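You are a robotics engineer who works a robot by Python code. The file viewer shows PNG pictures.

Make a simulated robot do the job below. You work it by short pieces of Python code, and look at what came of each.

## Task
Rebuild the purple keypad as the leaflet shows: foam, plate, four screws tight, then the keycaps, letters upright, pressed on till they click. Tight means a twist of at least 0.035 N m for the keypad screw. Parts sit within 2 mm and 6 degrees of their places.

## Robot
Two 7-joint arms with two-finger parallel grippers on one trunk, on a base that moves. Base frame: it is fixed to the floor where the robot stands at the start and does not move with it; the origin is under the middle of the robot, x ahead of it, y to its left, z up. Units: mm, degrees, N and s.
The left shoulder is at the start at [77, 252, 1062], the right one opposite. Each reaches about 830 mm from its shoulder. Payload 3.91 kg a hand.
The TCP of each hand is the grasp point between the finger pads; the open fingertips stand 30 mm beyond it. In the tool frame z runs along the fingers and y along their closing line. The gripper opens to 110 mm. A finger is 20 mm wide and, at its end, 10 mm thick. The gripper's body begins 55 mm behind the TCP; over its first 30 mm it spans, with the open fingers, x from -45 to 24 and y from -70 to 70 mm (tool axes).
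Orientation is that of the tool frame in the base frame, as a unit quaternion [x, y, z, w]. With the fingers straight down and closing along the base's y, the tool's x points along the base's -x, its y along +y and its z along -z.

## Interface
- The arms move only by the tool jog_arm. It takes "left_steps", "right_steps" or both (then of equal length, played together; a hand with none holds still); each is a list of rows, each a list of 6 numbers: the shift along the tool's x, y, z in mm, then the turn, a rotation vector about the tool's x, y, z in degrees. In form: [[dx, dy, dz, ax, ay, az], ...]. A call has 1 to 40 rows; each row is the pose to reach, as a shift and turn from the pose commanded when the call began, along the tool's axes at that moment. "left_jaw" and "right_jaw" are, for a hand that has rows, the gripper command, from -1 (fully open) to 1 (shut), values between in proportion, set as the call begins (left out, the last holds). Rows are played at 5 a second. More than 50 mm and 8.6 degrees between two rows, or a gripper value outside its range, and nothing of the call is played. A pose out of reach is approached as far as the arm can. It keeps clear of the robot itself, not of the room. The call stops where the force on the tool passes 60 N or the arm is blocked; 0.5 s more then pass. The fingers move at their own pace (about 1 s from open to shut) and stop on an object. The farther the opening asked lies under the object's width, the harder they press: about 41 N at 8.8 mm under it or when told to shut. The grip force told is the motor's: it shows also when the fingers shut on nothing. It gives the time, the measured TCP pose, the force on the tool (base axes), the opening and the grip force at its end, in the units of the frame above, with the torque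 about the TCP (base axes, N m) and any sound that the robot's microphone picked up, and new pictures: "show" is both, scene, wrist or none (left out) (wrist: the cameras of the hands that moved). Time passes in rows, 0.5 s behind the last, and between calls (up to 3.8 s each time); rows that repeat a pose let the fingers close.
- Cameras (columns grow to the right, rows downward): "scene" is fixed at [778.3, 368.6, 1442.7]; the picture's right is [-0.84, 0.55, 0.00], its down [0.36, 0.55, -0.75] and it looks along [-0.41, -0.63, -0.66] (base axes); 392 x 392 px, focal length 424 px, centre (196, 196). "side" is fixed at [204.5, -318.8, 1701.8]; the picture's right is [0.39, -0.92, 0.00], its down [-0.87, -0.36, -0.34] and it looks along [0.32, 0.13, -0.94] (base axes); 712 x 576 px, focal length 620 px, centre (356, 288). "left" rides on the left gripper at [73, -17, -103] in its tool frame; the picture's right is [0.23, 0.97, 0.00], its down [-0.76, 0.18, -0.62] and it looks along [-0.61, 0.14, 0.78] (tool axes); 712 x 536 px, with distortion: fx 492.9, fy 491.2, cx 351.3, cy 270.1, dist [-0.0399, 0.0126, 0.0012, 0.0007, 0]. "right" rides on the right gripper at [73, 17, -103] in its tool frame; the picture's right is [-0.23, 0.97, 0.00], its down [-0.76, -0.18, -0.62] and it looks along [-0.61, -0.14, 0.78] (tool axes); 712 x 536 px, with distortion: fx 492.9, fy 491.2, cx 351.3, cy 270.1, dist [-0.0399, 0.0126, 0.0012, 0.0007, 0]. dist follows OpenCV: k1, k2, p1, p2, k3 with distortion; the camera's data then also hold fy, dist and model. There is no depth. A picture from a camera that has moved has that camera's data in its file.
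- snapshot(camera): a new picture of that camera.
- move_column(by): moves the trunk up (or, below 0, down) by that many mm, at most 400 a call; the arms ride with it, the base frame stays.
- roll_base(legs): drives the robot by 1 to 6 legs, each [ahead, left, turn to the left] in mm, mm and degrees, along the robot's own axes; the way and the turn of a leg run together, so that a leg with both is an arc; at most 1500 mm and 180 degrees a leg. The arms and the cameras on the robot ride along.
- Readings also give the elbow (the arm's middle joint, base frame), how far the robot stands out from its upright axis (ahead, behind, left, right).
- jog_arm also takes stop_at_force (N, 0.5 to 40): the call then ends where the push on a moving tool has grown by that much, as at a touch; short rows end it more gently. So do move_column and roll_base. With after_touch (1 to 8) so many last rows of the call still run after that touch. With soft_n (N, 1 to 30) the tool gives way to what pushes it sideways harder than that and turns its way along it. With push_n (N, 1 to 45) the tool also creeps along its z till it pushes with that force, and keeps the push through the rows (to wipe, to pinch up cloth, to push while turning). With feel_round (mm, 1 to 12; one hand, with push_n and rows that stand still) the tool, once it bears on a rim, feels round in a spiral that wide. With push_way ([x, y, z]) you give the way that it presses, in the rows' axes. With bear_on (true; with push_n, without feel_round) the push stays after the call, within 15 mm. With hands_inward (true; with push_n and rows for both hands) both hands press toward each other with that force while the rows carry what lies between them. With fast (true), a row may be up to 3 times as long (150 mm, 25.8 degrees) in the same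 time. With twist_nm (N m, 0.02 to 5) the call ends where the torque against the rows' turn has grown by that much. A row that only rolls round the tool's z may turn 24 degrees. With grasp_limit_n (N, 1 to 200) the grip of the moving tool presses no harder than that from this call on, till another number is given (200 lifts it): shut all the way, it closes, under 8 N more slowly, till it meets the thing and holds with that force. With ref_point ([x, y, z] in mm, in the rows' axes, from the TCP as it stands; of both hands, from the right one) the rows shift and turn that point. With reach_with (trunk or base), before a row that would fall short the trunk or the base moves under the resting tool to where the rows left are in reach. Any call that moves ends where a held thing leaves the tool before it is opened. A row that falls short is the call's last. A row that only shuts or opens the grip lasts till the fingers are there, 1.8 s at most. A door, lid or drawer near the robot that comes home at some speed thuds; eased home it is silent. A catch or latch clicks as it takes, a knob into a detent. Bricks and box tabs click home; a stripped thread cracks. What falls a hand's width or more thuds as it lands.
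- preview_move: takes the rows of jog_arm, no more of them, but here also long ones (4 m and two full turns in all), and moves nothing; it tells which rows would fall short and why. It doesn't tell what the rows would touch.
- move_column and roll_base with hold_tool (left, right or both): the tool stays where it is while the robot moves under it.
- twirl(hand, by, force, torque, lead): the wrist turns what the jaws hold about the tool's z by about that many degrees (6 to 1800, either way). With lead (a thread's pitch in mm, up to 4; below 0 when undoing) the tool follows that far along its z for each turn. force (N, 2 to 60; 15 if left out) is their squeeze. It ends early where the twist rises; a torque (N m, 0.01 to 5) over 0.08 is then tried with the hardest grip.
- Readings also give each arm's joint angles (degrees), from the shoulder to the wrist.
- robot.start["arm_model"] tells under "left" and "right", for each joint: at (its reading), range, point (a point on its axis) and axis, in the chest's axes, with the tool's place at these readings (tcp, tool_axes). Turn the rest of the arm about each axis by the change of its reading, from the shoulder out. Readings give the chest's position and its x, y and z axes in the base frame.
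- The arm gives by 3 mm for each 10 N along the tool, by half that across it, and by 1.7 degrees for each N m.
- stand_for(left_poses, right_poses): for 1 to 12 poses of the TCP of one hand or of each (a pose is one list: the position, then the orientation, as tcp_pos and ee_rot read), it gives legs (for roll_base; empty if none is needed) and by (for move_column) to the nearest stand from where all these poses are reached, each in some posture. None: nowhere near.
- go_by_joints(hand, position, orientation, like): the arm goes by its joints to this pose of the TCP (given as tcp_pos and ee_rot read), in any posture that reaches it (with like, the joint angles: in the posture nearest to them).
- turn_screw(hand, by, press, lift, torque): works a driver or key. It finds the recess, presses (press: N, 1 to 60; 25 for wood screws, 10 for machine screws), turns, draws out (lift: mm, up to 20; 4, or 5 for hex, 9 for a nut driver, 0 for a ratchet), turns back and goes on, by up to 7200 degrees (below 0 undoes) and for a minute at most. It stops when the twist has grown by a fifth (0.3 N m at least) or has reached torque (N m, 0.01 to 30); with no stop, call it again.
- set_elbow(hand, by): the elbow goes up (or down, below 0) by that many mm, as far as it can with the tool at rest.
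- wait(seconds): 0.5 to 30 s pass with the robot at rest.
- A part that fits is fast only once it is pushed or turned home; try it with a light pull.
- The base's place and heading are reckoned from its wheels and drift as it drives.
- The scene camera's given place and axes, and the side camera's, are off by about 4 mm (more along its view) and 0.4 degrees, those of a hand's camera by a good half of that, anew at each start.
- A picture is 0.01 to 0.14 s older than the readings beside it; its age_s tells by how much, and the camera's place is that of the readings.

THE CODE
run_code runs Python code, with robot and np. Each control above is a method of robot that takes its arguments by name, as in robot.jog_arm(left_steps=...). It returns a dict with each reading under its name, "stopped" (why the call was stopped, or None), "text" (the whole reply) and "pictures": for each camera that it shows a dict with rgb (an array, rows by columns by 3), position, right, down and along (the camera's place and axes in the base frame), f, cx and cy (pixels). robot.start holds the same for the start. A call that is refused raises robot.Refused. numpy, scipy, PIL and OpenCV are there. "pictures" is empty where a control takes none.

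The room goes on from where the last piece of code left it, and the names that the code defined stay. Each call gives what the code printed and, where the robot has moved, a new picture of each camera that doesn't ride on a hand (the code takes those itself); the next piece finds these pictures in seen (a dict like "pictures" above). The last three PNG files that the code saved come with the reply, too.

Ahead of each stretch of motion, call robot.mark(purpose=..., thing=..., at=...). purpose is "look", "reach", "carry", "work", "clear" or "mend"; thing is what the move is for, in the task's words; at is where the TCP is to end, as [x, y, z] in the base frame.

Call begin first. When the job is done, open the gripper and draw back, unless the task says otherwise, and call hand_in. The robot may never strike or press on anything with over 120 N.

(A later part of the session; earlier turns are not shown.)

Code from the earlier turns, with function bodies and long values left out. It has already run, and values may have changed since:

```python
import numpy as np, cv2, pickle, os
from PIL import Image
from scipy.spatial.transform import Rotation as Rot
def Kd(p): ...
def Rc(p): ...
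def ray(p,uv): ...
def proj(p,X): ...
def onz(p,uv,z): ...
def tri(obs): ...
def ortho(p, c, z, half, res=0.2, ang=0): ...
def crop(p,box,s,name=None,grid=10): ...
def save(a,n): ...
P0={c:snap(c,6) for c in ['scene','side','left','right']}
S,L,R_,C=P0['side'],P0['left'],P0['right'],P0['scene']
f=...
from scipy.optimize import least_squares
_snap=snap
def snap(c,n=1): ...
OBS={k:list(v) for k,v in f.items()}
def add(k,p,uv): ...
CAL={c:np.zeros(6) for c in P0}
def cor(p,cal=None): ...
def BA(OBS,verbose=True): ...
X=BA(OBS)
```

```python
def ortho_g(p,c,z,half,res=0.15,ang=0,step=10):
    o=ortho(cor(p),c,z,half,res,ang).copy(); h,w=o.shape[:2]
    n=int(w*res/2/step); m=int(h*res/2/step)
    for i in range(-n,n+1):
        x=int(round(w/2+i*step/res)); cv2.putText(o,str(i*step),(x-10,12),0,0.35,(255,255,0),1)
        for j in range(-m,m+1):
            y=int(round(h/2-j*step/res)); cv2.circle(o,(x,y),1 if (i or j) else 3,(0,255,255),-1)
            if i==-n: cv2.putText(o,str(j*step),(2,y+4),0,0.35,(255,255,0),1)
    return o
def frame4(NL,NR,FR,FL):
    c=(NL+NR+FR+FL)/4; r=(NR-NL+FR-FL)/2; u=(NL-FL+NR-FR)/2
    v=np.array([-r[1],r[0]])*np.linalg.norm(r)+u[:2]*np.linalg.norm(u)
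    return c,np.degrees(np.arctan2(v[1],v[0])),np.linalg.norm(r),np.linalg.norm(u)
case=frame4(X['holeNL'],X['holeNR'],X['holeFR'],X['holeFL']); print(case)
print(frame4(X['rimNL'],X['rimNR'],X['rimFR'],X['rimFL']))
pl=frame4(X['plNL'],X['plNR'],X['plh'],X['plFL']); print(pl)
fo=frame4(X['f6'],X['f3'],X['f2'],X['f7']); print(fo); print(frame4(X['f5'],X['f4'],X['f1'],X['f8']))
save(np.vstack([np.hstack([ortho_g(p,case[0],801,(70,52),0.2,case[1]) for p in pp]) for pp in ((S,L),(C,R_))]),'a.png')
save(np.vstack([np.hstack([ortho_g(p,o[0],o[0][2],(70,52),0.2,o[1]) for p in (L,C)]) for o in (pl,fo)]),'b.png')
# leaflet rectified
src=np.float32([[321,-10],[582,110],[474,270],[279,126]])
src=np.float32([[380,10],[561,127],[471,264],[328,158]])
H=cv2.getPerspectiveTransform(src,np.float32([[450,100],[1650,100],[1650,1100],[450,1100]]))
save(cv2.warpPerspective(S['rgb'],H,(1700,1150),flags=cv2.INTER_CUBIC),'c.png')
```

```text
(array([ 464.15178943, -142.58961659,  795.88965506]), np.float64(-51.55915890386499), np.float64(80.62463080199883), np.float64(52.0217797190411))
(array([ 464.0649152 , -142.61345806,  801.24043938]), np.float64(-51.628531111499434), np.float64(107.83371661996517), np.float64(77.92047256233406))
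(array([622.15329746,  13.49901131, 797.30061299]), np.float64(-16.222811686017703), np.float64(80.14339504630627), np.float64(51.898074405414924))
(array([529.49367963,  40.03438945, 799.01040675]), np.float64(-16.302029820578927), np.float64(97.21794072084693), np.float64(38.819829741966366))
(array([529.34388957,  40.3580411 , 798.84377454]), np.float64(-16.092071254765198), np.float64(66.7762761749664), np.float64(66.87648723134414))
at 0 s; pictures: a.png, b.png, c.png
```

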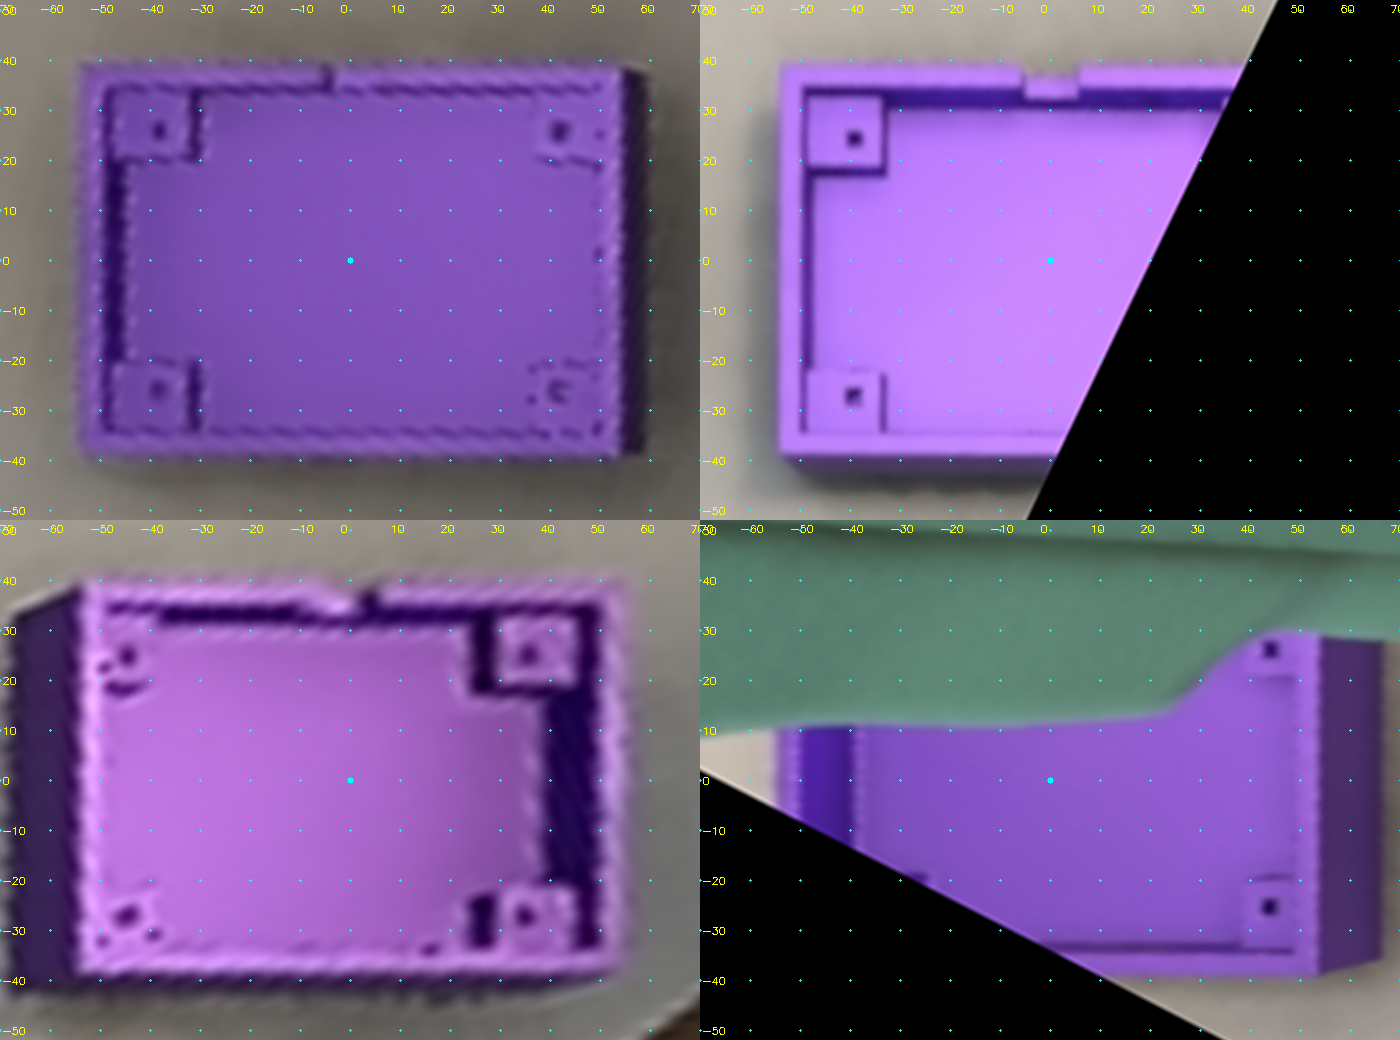

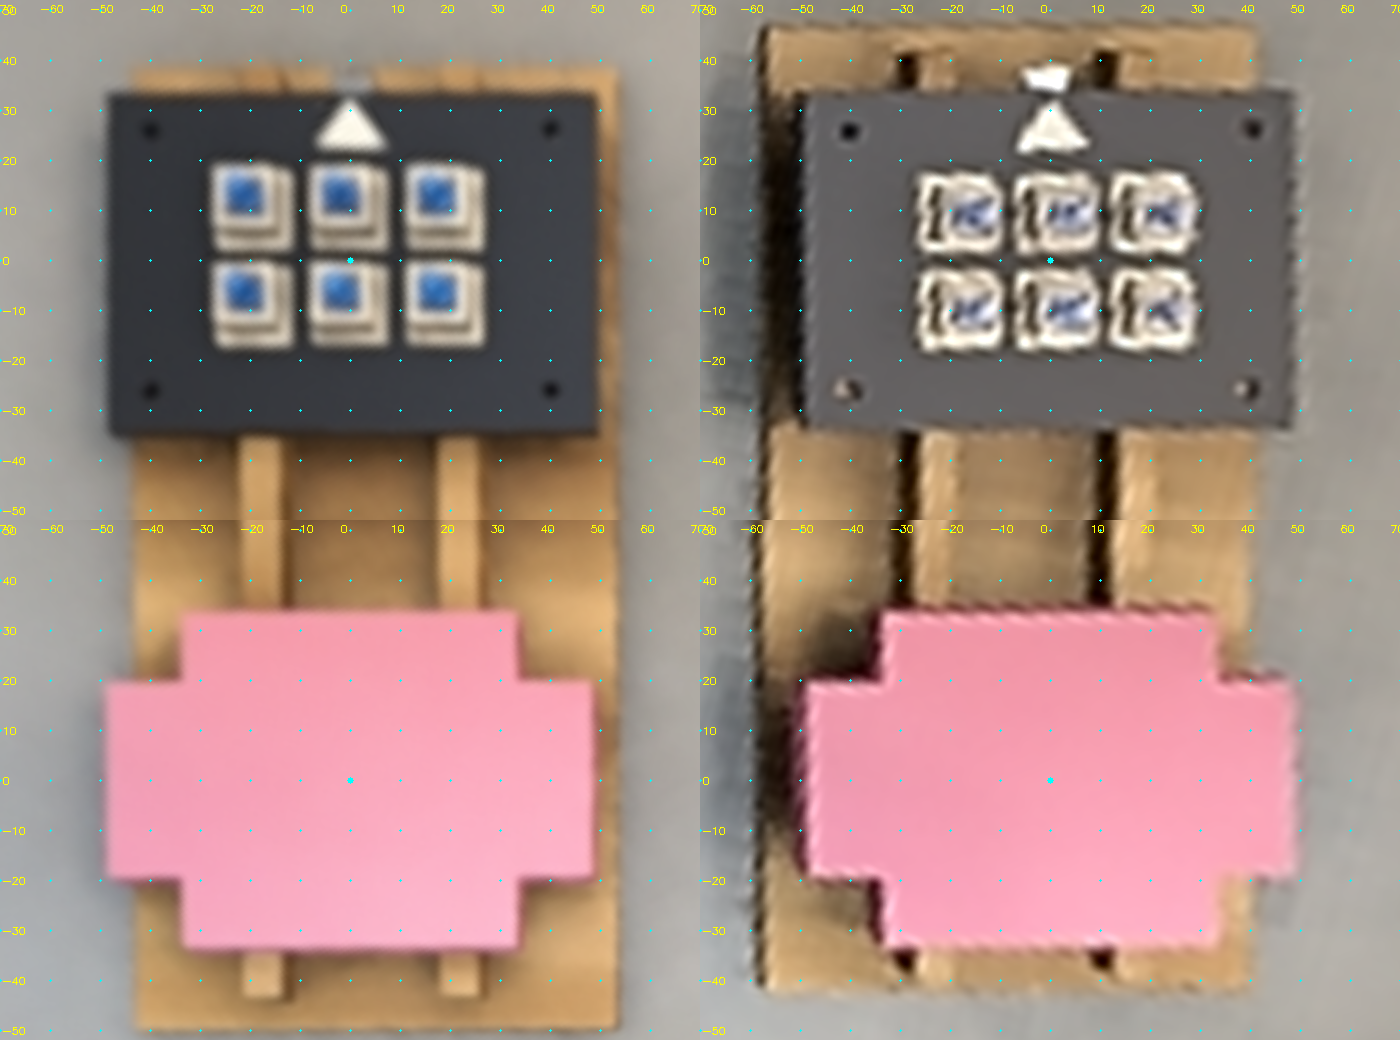

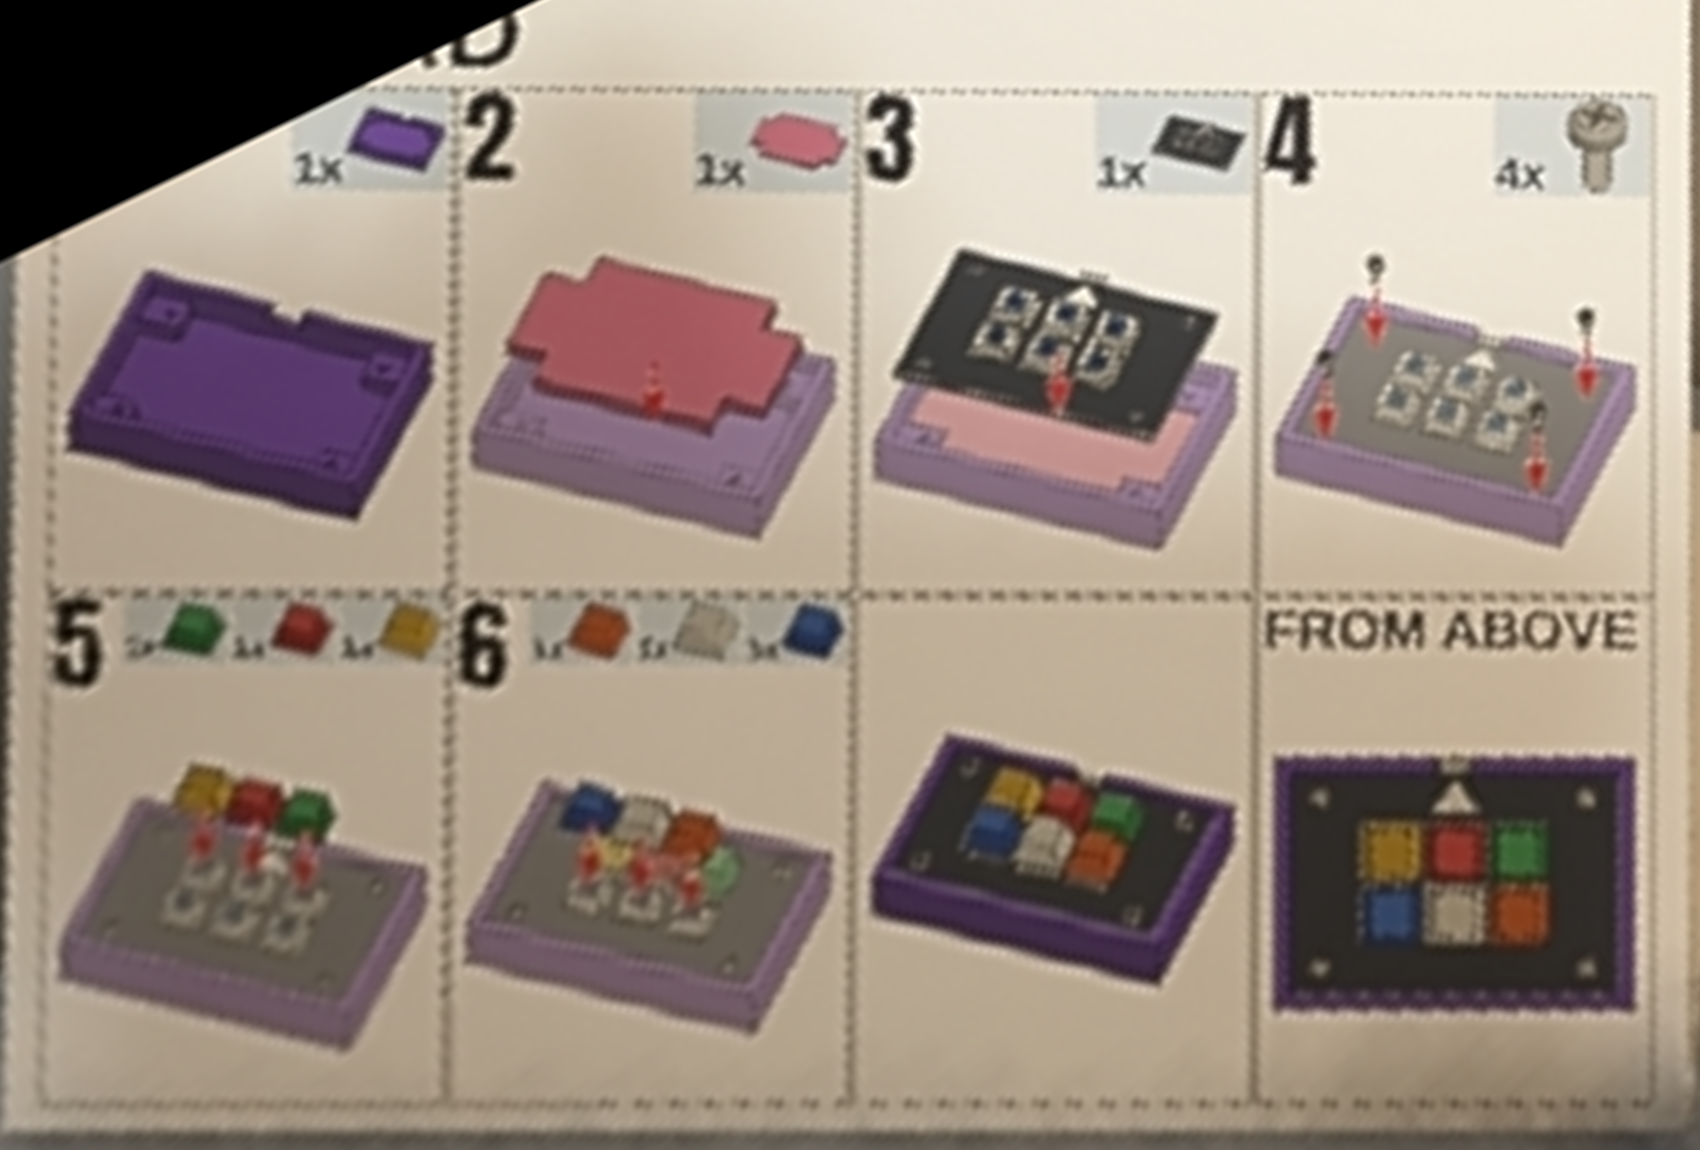

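```python
ST=dict(robot.start)
R0=Rot.from_quat([0,1,0,0])
def RY(yaw): return Rot.from_euler('z',yaw,degrees=True)*R0
def pose(h): return np.array(ST[h+'_tcp_pos'],float),Rot.from_quat(ST[h+'_ee_rot'])
def yawof(R):
    e=(R*R0.inv()).as_euler('ZYX',degrees=True); return e
def upd(r,h=None,pr=True):
    ST.update({k:v for k,v in r.items() if k!='pictures'})
    if pr:
        for hh in ([h] if h else ['left','right']):
            p,R=pose(hh); print(hh,'t',r.get('time_s'),'pos',p,'ypr',yawof(R).round(2),'F',ST[hh+'_force'],'T',ST[hh+'_torque'],'open',ST[hh+'_opening'],'gf',ST[hh+'_grasp_force'],'J',ST[hh+'_joint angles'],'stopped:',r.get('stopped'))
        ex={k:v for k,v in r.items() if k not in robot.start}
        if ex: print('  extra',ex)
    return r
def path_rows(h,wps,v=35,w=7.5,ease=True):
    # wps: list of (pos, Rot); smooth rows through them
    p0,Ra=pose(h); pts=[(p0,Ra)]+[(np.array(p,float),R if isinstance(R,Rot) else RY(R)) for p,R in wps]
    d=[max(np.linalg.norm(b[0]-a[0])/v,np.degrees((a[1].inv()*b[1]).magnitude())/w,1e-6) for a,b in zip(pts[:-1],pts[1:])]
    cs=np.r_[0,np.cumsum(d)]; T=cs[-1]
    n=max(1,int(np.ceil(T)))
    if ease and T>1.5:
        n=int(np.ceil(T+1)); wt=np.ones(n); wt[0]=wt[-1]=0.5
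    else: wt=np.ones(n)
    rows=[]
    for s in np.cumsum(wt)/wt.sum()*T:
        i=min(np.searchsorted(cs,s-1e-9)-1,len(d)-1); i=max(i,0); t=min((s-cs[i])/d[i],1)
        a,b=pts[i],pts[i+1]; p=a[0]+(b[0]-a[0])*t; R=a[1]*Rot.from_rotvec((a[1].inv()*b[1]).as_rotvec()*t)
        rows.append([float(x) for x in np.r_[Ra.inv().apply(p-p0),np.degrees((Ra.inv()*R).as_rotvec())]])
    return rows
def jaw(mm): return float(np.clip(1-2*mm/110,-1,1))
def go(h,wps,op=None,v=35,w=7.5,hold=0,pr=True,**kw):
    rows=path_rows(h,wps,v,w); rows+= [rows[-1]]*hold
    a={h+'_steps':rows}; 
    if op is not None: a[h+'_jaw']=jaw(op)
    return upd(robot.jog_arm(**a,**kw),h,pr)
def prev(h,wps,v=45,w=8):
    r=robot.preview_move(**{h+'_steps':path_rows(h,wps,v,w)}); print(r['text'])
def hsnap(h,n=4):
    p=snap(h,n); p['tcp'],p['R']=pose(h); p['open']=ST[h+'_opening']; return p
for h in ('left','right'):
    P0[h]['tcp'],P0[h]['R']=pose(h); P0[h]['open']=ST[h+'_opening']
    p,R=pose(h)
    print(h,ST[h+'_tcp_pos'],ST[h+'_ee_rot'],R.inv().apply(P0[h]['position']-p))
    print(proj(cor(P0[h]),p+R.apply([[10,55,30],[-10,55,30],[10,-55,30],[-10,-55,30]])).round(1))
save(np.vstack([np.hstack([crop(L,(100,100,200,210),6),crop(L,(490,180,590,290),6)]),np.hstack([crop(R_,(120,180,220,290),6),crop(R_,(520,90,620,200),6)])]),'a.png')
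prev('left',[((529.4,40.2,900),-16.2),((529.4,40.2,827),-16.2),((529.4,40.2,880),-16.2),((464,-142.6,880),-51.6),((464,-142.6,830),-51.6)])
prev('right',[((560,-350,1020),-16),((585,-268,853),-16),((512,-138,830),-51.6)])
```

```text
left [429.5, -49.8, 1127.2] [-0.001, 1.0, 0.0, -0.001] [  73.43710673  -16.45336289 -101.95336289]
[[529.4 202.8]
 [503.  252.9]
 [166.3 126. ]
 [166.1 187.3]]
right [289.5, -392.8, 1094.6] [0.001, 1.0, 0.0, 0.001] [  73.92510395   16.6519749  -104.2480251 ]
[[537.4 116.3]
 [537.7 179.1]
 [170.9 195.2]
 [197.6 246.4]]
every row is in reach
every row is in reach
at 0 s; pictures: scene, side, a.png
```

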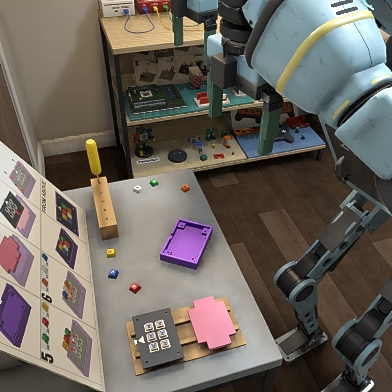

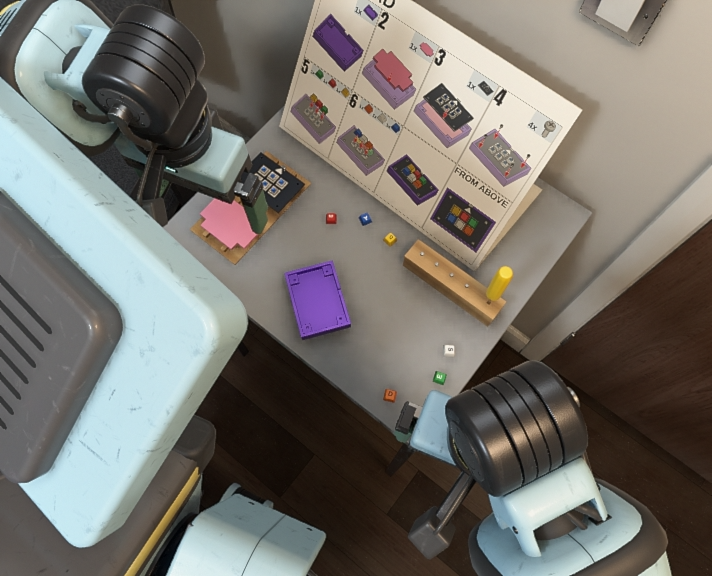

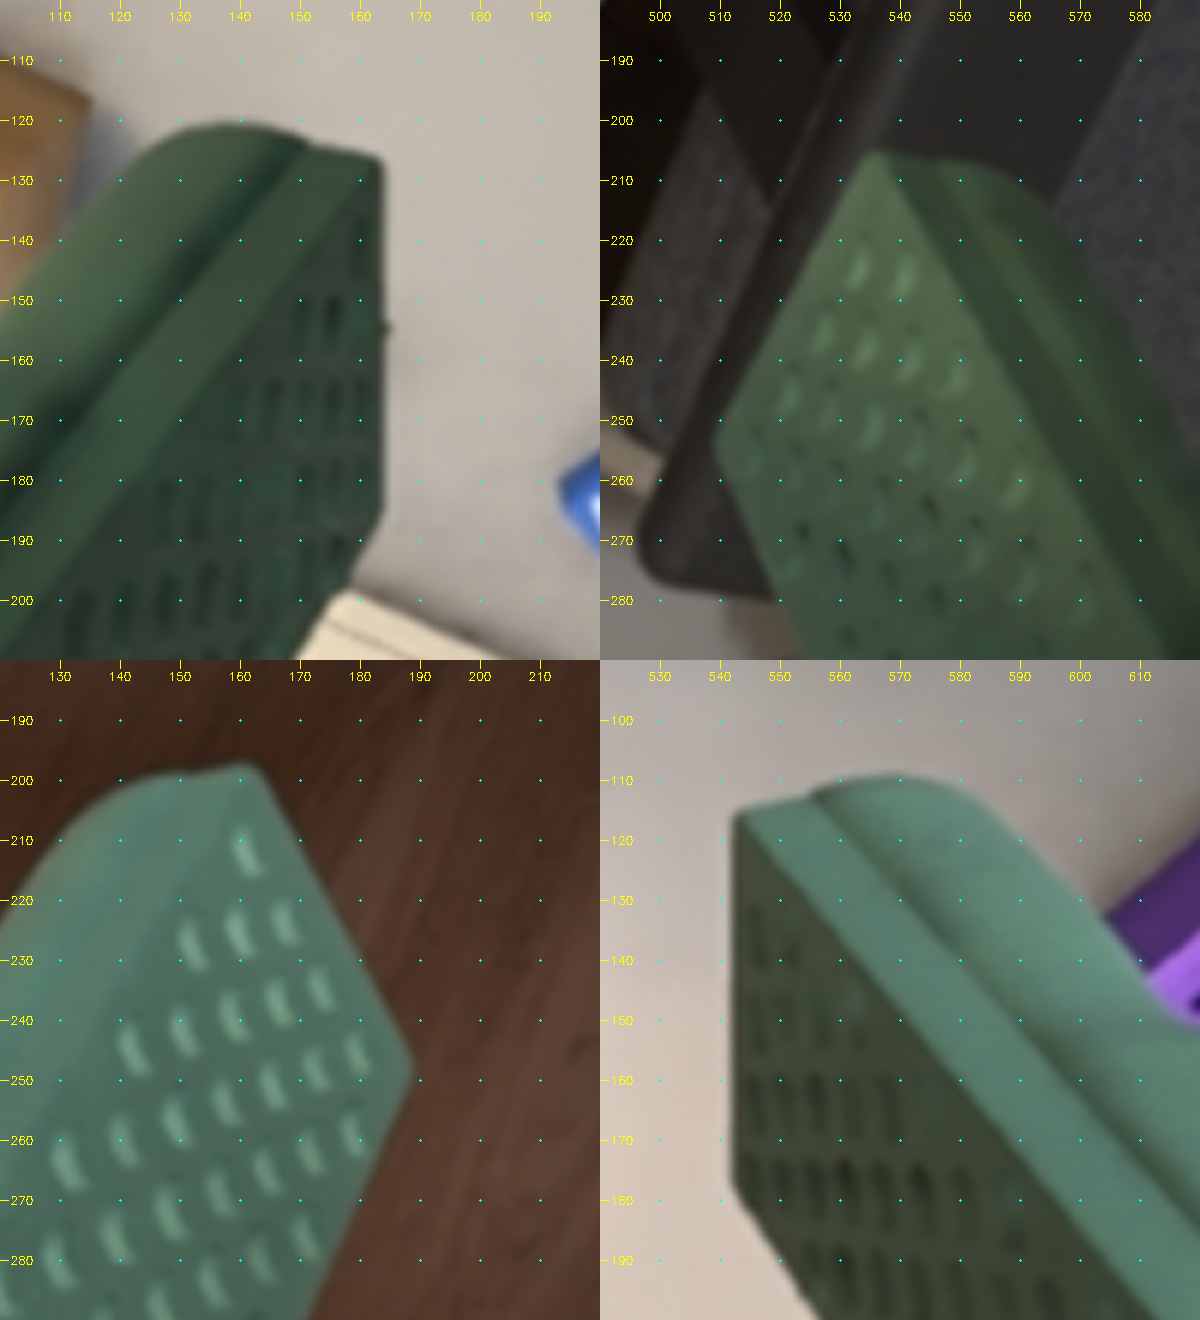

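```python
robot.mark(purpose='reach',thing='foam',at=[529.4,40.2,826.5])
r=go('left',[((529.4,40.2,930),-16.2),((529.4,40.2,862),-16.2)],v=40)
print(r['text'])
L1=hsnap('left'); p,R=pose('left'); print(R.inv().apply(L1['position']-p))
crop(L1,(100,0,660,420),2.5,'a.png',20)
```

```text
left t 2.3 pos [532.1  40.9 862.1] ypr [-16.1   -0.02  -0.11] F [0.3, -0.8, -0.5] T [0.02, -0.02, -0.01] open 110.1 gf 0.0 J [125.0, 17.0, -94.9, 88.3, -87.3, 85.9, -125.1] stopped: None
  extra {"left joints allow a turn about the tool's z of": [40.0, -300.0]}
time_s: 2.3
left_tcp_pos: [532.1, 40.9, 862.1]
left_ee_rot: [0.14, 0.99, -0.001, 0.0]
left_force: [0.3, -0.8, -0.5]
left_torque: [0.02, -0.02, -0.01]
left_opening: 110.1
left_grasp_force: 0.0
left_joint angles: [125.0, 17.0, -94.9, 88.3, -87.3, 85.9, -125.1]
left_elbow: [403.2, 321.3, 1074.8]
right_tcp_pos: [289.4, -392.8, 1094.7]
right_ee_rot: [0.001, 1.0, 0.0, 0.001]
right_force: [-0.1, -0.5, 0.1]
right_torque: [0.0, 0.01, -0.01]
right_opening: 109.8
right_grasp_force: 0.1
right_joint angles: [42.4, 100.4, 32.1, 127.1, 126.6, -114.9, 47.7]
right_elbow: [87.9, -577.3, 1141.3]
left joints allow a turn about the tool's z of: [40.0, -300.0]
trunk travel left (down, up): [-324.0, 190.0]
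robot x, y, heading: [-2.1, 4.5, -0.2]
stands out: [579.0, 312.0, 385.0, 650.0]
chest position: [60.5, 0.8, 1070.8]
chest axes: [[0.845, 0.0, -0.5348], [0.0, 1.0, 0.0], [0.5348, 0.0, 0.845]]
[  73.37145537  -17.43756563 -105.58622468]
at 2 s; pictures: scene, side, a.png
```

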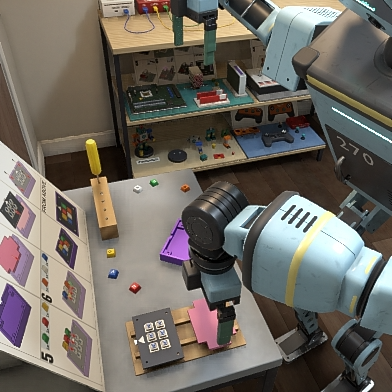

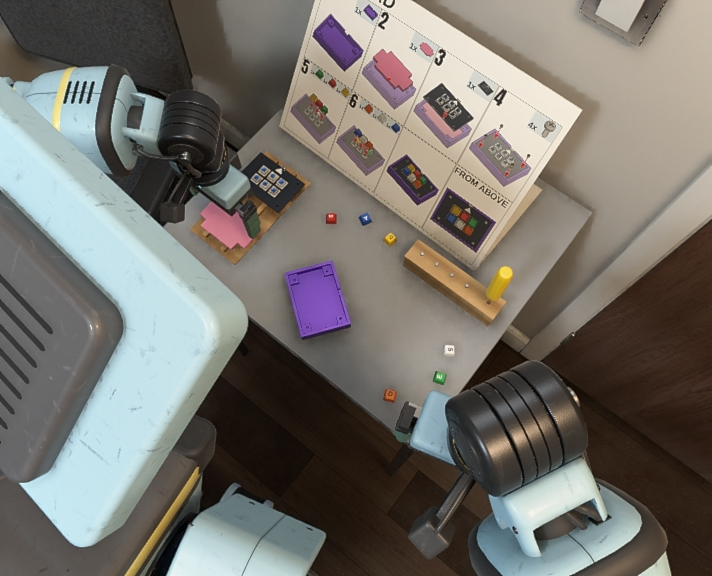

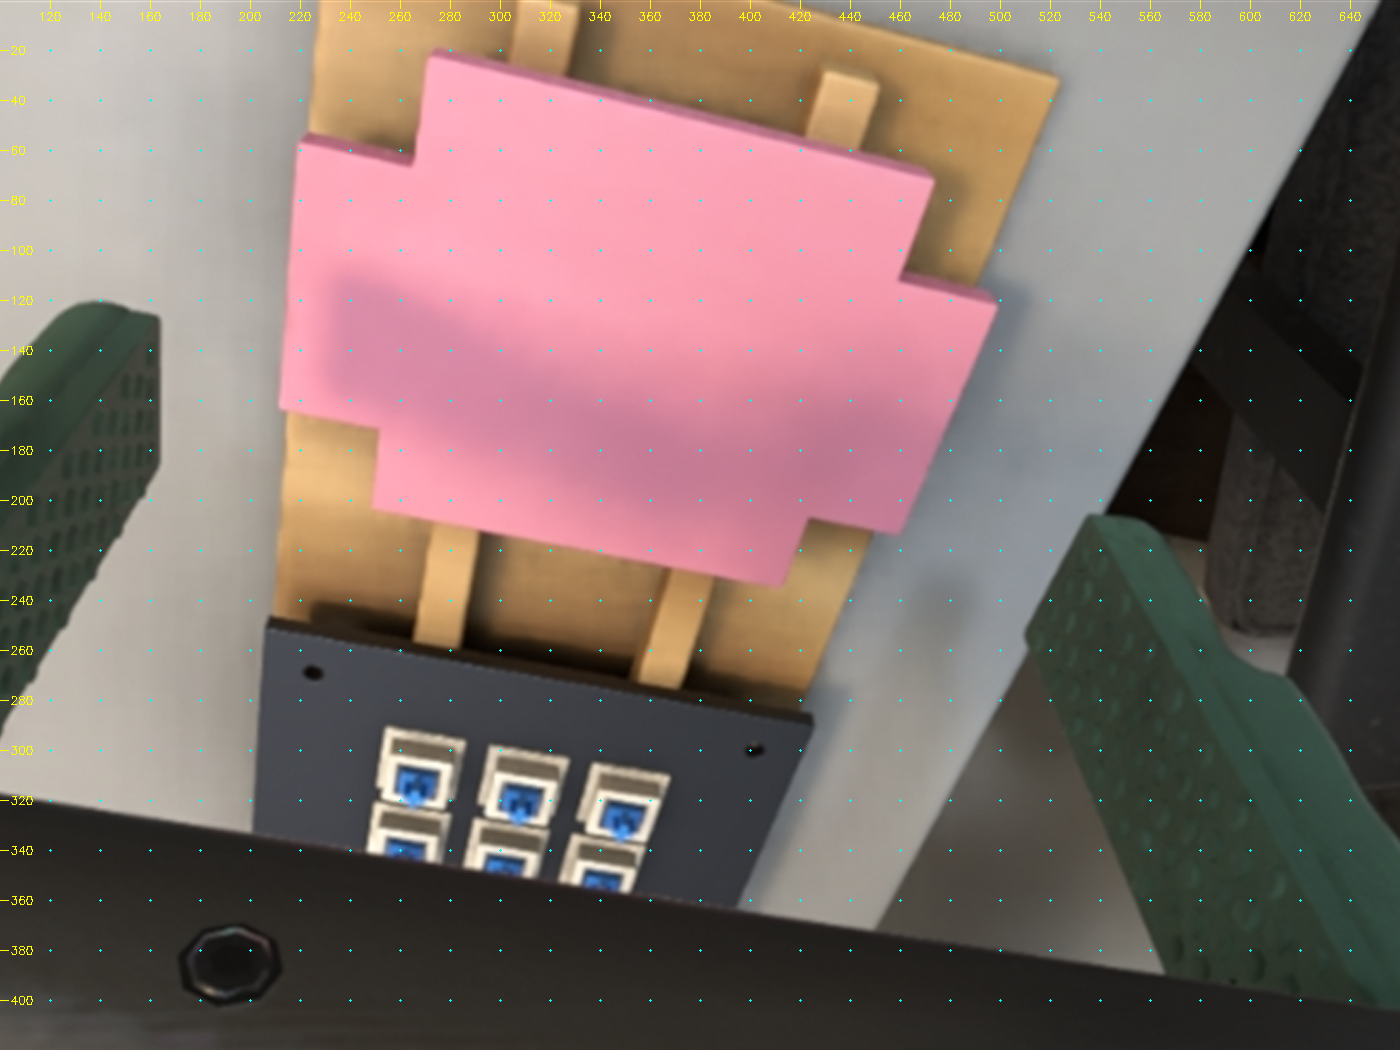

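```python
print(L1['position'])
q=snap('left'); print(q['position'])
upd(robot.wait(seconds=0.5),'left')
q=snap('left'); print(q['position']);p,R=pose('left'); print(R.inv().apply(q['position']-p))
q=snap('right'); print(q['position']);p,R=pose('right'); print(p,R.inv().apply(q['position']-p))
```

```text
[456.8  44.7 967.7]
[456.8  44.7 967.7]
left t 2.8 pos [531.8  40.8 861.9] ypr [-16.1   -0.02  -0.11] F [-1.0, 0.1, -0.1] T [0.03, -0.01, 0.0] open 110.1 gf 0.0 J [125.0, 17.0, -94.9, 88.3, -87.3, 85.8, -125.0] stopped: None
  extra {'left_mean force': [-0.15, -0.2, 0.07], 'right_mean force': [0.14, -0.01, 0.24]}
[456.5  44.6 967.6]
[  73.37142736  -17.43776369 -105.68622448]
[ 215.4 -376.  1198.7]
[ 289.5 -392.8 1094.6] [  73.92510395   16.6519749  -104.2480251 ]
at 3 s; pictures: scene, side
```

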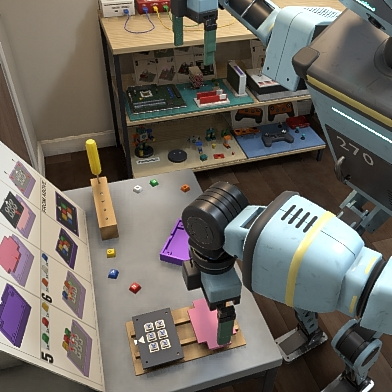

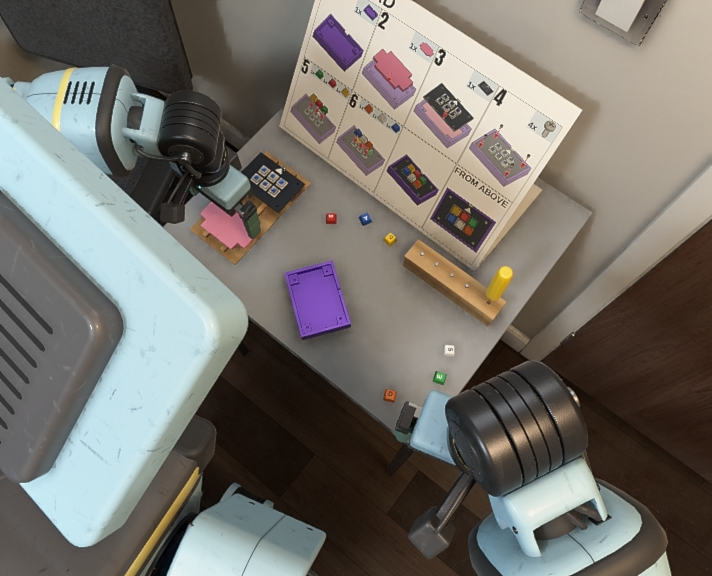

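```python
from scipy.ndimage import map_coordinates, gaussian_filter
def w_of(pose4,pts):
    # object frame: u right, v up(arrow), w height ; pose4=(x,y,z,yaw of 'up')
    a=np.radians(pose4[3]); up=np.array([np.cos(a),np.sin(a),0]); rt=np.array([np.sin(a),-np.cos(a),0]); pts=np.array(pts,float)
    if len(pose4)>4:
        pts=Rot.from_rotvec(np.radians([pose4[4],pose4[5],0])).apply(pts)
    return np.array(pose4[:3])+pts[...,0:1]*rt+pts[...,1:2]*up+pts[...,2:3]*np.array([0,0,1.])
def segs_of(poly,w=0,closed=True):
    P=[np.r_[q,w] if len(q)==2 else np.array(q,float) for q in poly]
    return [(P[i],P[(i+1)%len(P)]) for i in range(len(P) if closed else len(P)-1)]
def edgefit(p,segs,x0,free=(0,1,2,3),rng=(6,3,2),thr=4,name=None,sc=3,mask=None):
    q=cor(p); im=p['rgb'].astype(float); x=np.array(x0,float); free=list(free)
    A=[];D=[];I=[]
    for i,(a,b) in enumerate(segs):
        a=np.array(a,float);b=np.array(b,float); l=np.linalg.norm(b-a); m=min(1.5,l*0.2)
        for t in np.linspace(m,l-m,max(4,int(l/1.2))): A.append(a+(b-a)*t/l); D.append((b-a)/l); I.append(i)
    A=np.array(A);D=np.array(D);I=np.array(I)
    for rg in rng:
        uv=proj(q,w_of(x,A)); t=proj(q,w_of(x,A+D*.1))-uv; t/=np.linalg.norm(t,axis=1)[:,None]; n=np.c_[-t[:,1],t[:,0]]
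        s=np.arange(-rg-.75,rg+.76,0.125)
        pr=0
        for dt in (-1,0,1):
            pts=uv[:,None]+s[None,:,None]*n[:,None]+dt*t[:,None]
            pr=pr+np.stack([map_coordinates(im[...,c],[pts[...,1],pts[...,0]],order=3,mode='nearest') for c in range(3)],-1)/3
        df=(pr[:,12:]-pr[:,:-12])/1.5; g=np.sqrt((df@[.3,.59,.11])**2+0.1*(df**2).sum(-1)); ss=s[6:-6]
        j=g.argmax(1); ok=(g.max(1)>thr)&(j>0)&(j<len(ss)-1)&(uv[:,0]>3)&(uv[:,1]>3)&(uv[:,0]<im.shape[1]-3)&(uv[:,1]<im.shape[0]-3)
        if p['cam']=='left': ok&=uv[:,1]<297+uv[:,0]*0.15
        if p['cam']=='right': ok&=uv[:,1]<392-uv[:,0]*0.15
        if mask is not None: ok&=mask(uv)
        e=uv+ss[j][:,None]*n
        def res(y):
            xx=x.copy(); xx[free]=y; return ((proj(q,w_of(xx,A[ok]))-e[ok])*n[ok]).sum(1)
        so=least_squares(res,x[free],loss='cauchy',f_scale=max(0.4,rg/5)); x[free]=so.x
    rr=res(so.x)
    print('fit',x.round(2),'n',ok.sum(),'mad',np.median(abs(rr)).round(2),'seg',[round(float(np.median(rr[I[ok]==i])),1) if (I[ok]==i).any() else None for i in range(len(segs))])
    if name:
        uv=proj(q,w_of(x,A)); b=[int(max(0,uv[:,0].min()-25)),int(max(0,uv[:,1].min()-25)),int(min(im.shape[1],uv[:,0].max()+25)),int(min(im.shape[0],uv[:,1].max()+25))]
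        o=crop(p,b,sc,None,20)
        for u,k in zip(uv,ok): cv2.circle(o,(int(round((u[0]-b[0])*sc)),int(round((u[1]-b[1])*sc))),1,(0,255,0) if k else (255,0,0),-1)
        save(o,name)
    return x
FOAM=[(33.5,-33.5),(33.5,-19.5),(48.5,-19.5),(48.5,19.5),(33.5,19.5),(33.5,33.5),(-33.5,33.5),(-33.5,19.5),(-48.5,19.5),(-48.5,-19.5),(-33.5,-19.5),(-33.5,-33.5)]
fs=segs_of(FOAM)
fs2=[s for i,s in enumerate(fs) if i not in (1,9,11)]
x0=[529.4,40.2,799,-16.2]
a=edgefit(L,fs2,x0,rng=(3,2)); b=edgefit(L1,fs2,x0,rng=(10,5,2),name='a.png')
edgefit(C,fs,x0,rng=(2,1.5))
for t in (2,3,4,5): print(t,proj(cor(L1),w_of(b,[[33.5,-33.5,0],[33.5,-33.5,-t],[48.5,-19.5,0],[48.5,-19.5,-t]])).round(1).tolist())
crop(L1,(200,10,300,80),12,'b.png')
crop(L1,(195,235,335,360),9,'c.png')
```

```text
fit [529.78  40.13 799.08 -16.12] n 187 mad 0.01 seg [-0.1, 0.0, 0.0, 0.1, 0.0, -0.0, -0.0, -0.0, -0.1]
fit [530.06  40.6  801.59 -16.07] n 187 mad 0.12 seg [0.1, -0.1, 0.1, 0.3, -0.0, 0.1, 0.1, 0.0, 0.0]
fit [529.81  40.34 799.67 -16.23] n 266 mad 0.13 seg [-0.1, 0.1, -0.1, 0.1, 0.0, 0.2, -0.1, -0.1, -0.1, 0.0, -0.0, 0.1]
2 [[270.8, 22.0], [271.7, 20.6], [219.0, 56.5], [220.3, 54.8]]
3 [[270.8, 22.0], [272.1, 19.9], [219.0, 56.5], [220.9, 54.0]]
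4 [[270.8, 22.0], [272.5, 19.2], [219.0, 56.5], [221.6, 53.2]]
5 [[270.8, 22.0], [272.9, 18.6], [219.0, 56.5], [222.2, 52.3]]
at 3 s; pictures: a.png, b.png, c.png
```

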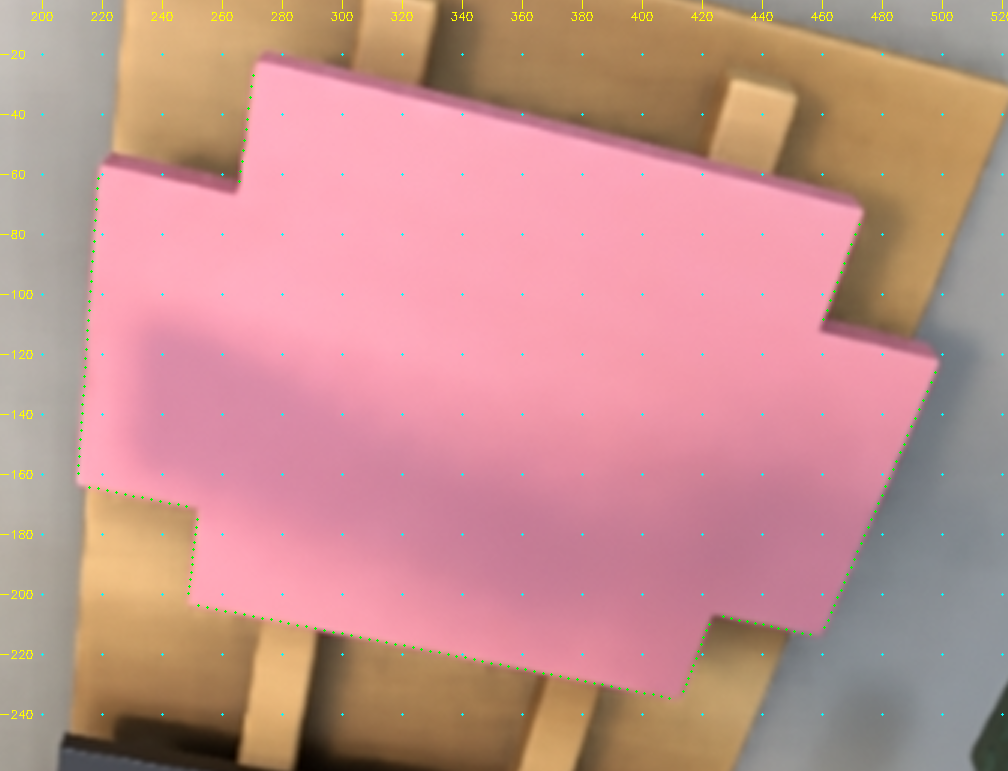

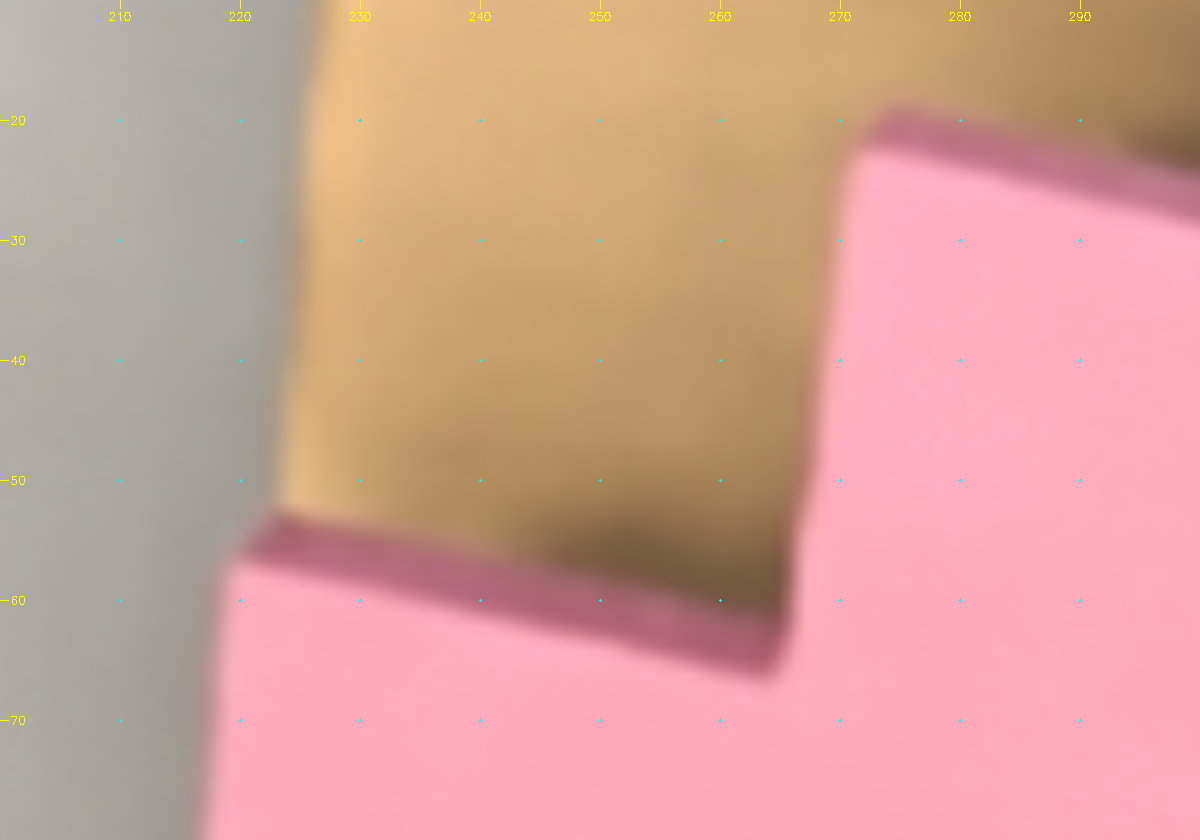

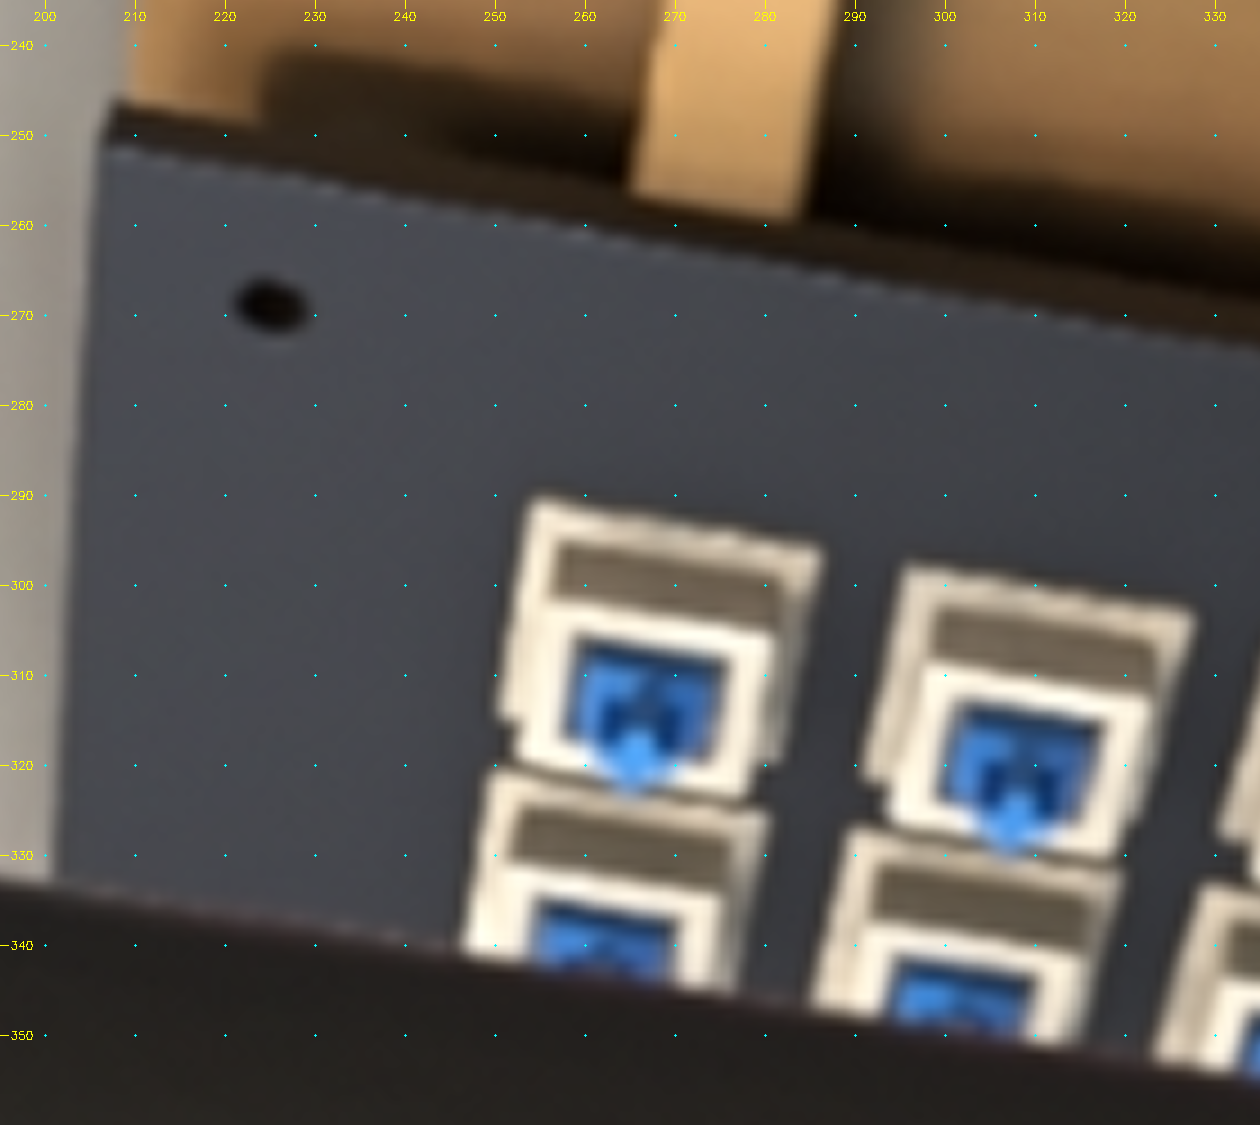

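```python
NOM={'left':np.array([73,-17,-103.]),'right':np.array([73,17,-103.])}
for p in (L,L1,R_): print((p['R'].inv().apply(Rc(p))).round(4))
save(np.hstack([crop(L1,(0,100,180,340),4,grid=20),crop(L1,(490,180,712,420),4,grid=20)]),'a.png')
save(np.hstack([crop(R_,(0,170,200,400),4,grid=20),crop(R_,(520,90,712,320),4,grid=20)]),'b.png')
C1=snap('scene',6); o=crop(C1,(180,270,260,370),12,None)
p,R=pose('left')
for u in proj(cor(C1),p+R.apply([[10,55,30],[-10,55,30],[10,65,30],[-10,65,30],[10,-55,30],[-10,-55,30]])): cv2.circle(o,(int((u[0]-180)*12),int((u[1]-270)*12)),3,(255,0,0),-1)
save(o,'c.png')
```

```text
[[ 0.2259  0.9741 -0.0003]
 [-0.7614  0.1764 -0.6238]
 [-0.6076  0.1411  0.7816]]
[[ 0.2269  0.9739 -0.0007]
 [-0.7619  0.177  -0.623 ]
 [-0.6067  0.1419  0.7822]]
[[-0.2264  0.974   0.0002]
 [-0.7626 -0.1772 -0.6221]
 [-0.6059 -0.141   0.7829]]
at 3 s; pictures: a.png, b.png, c.png
```

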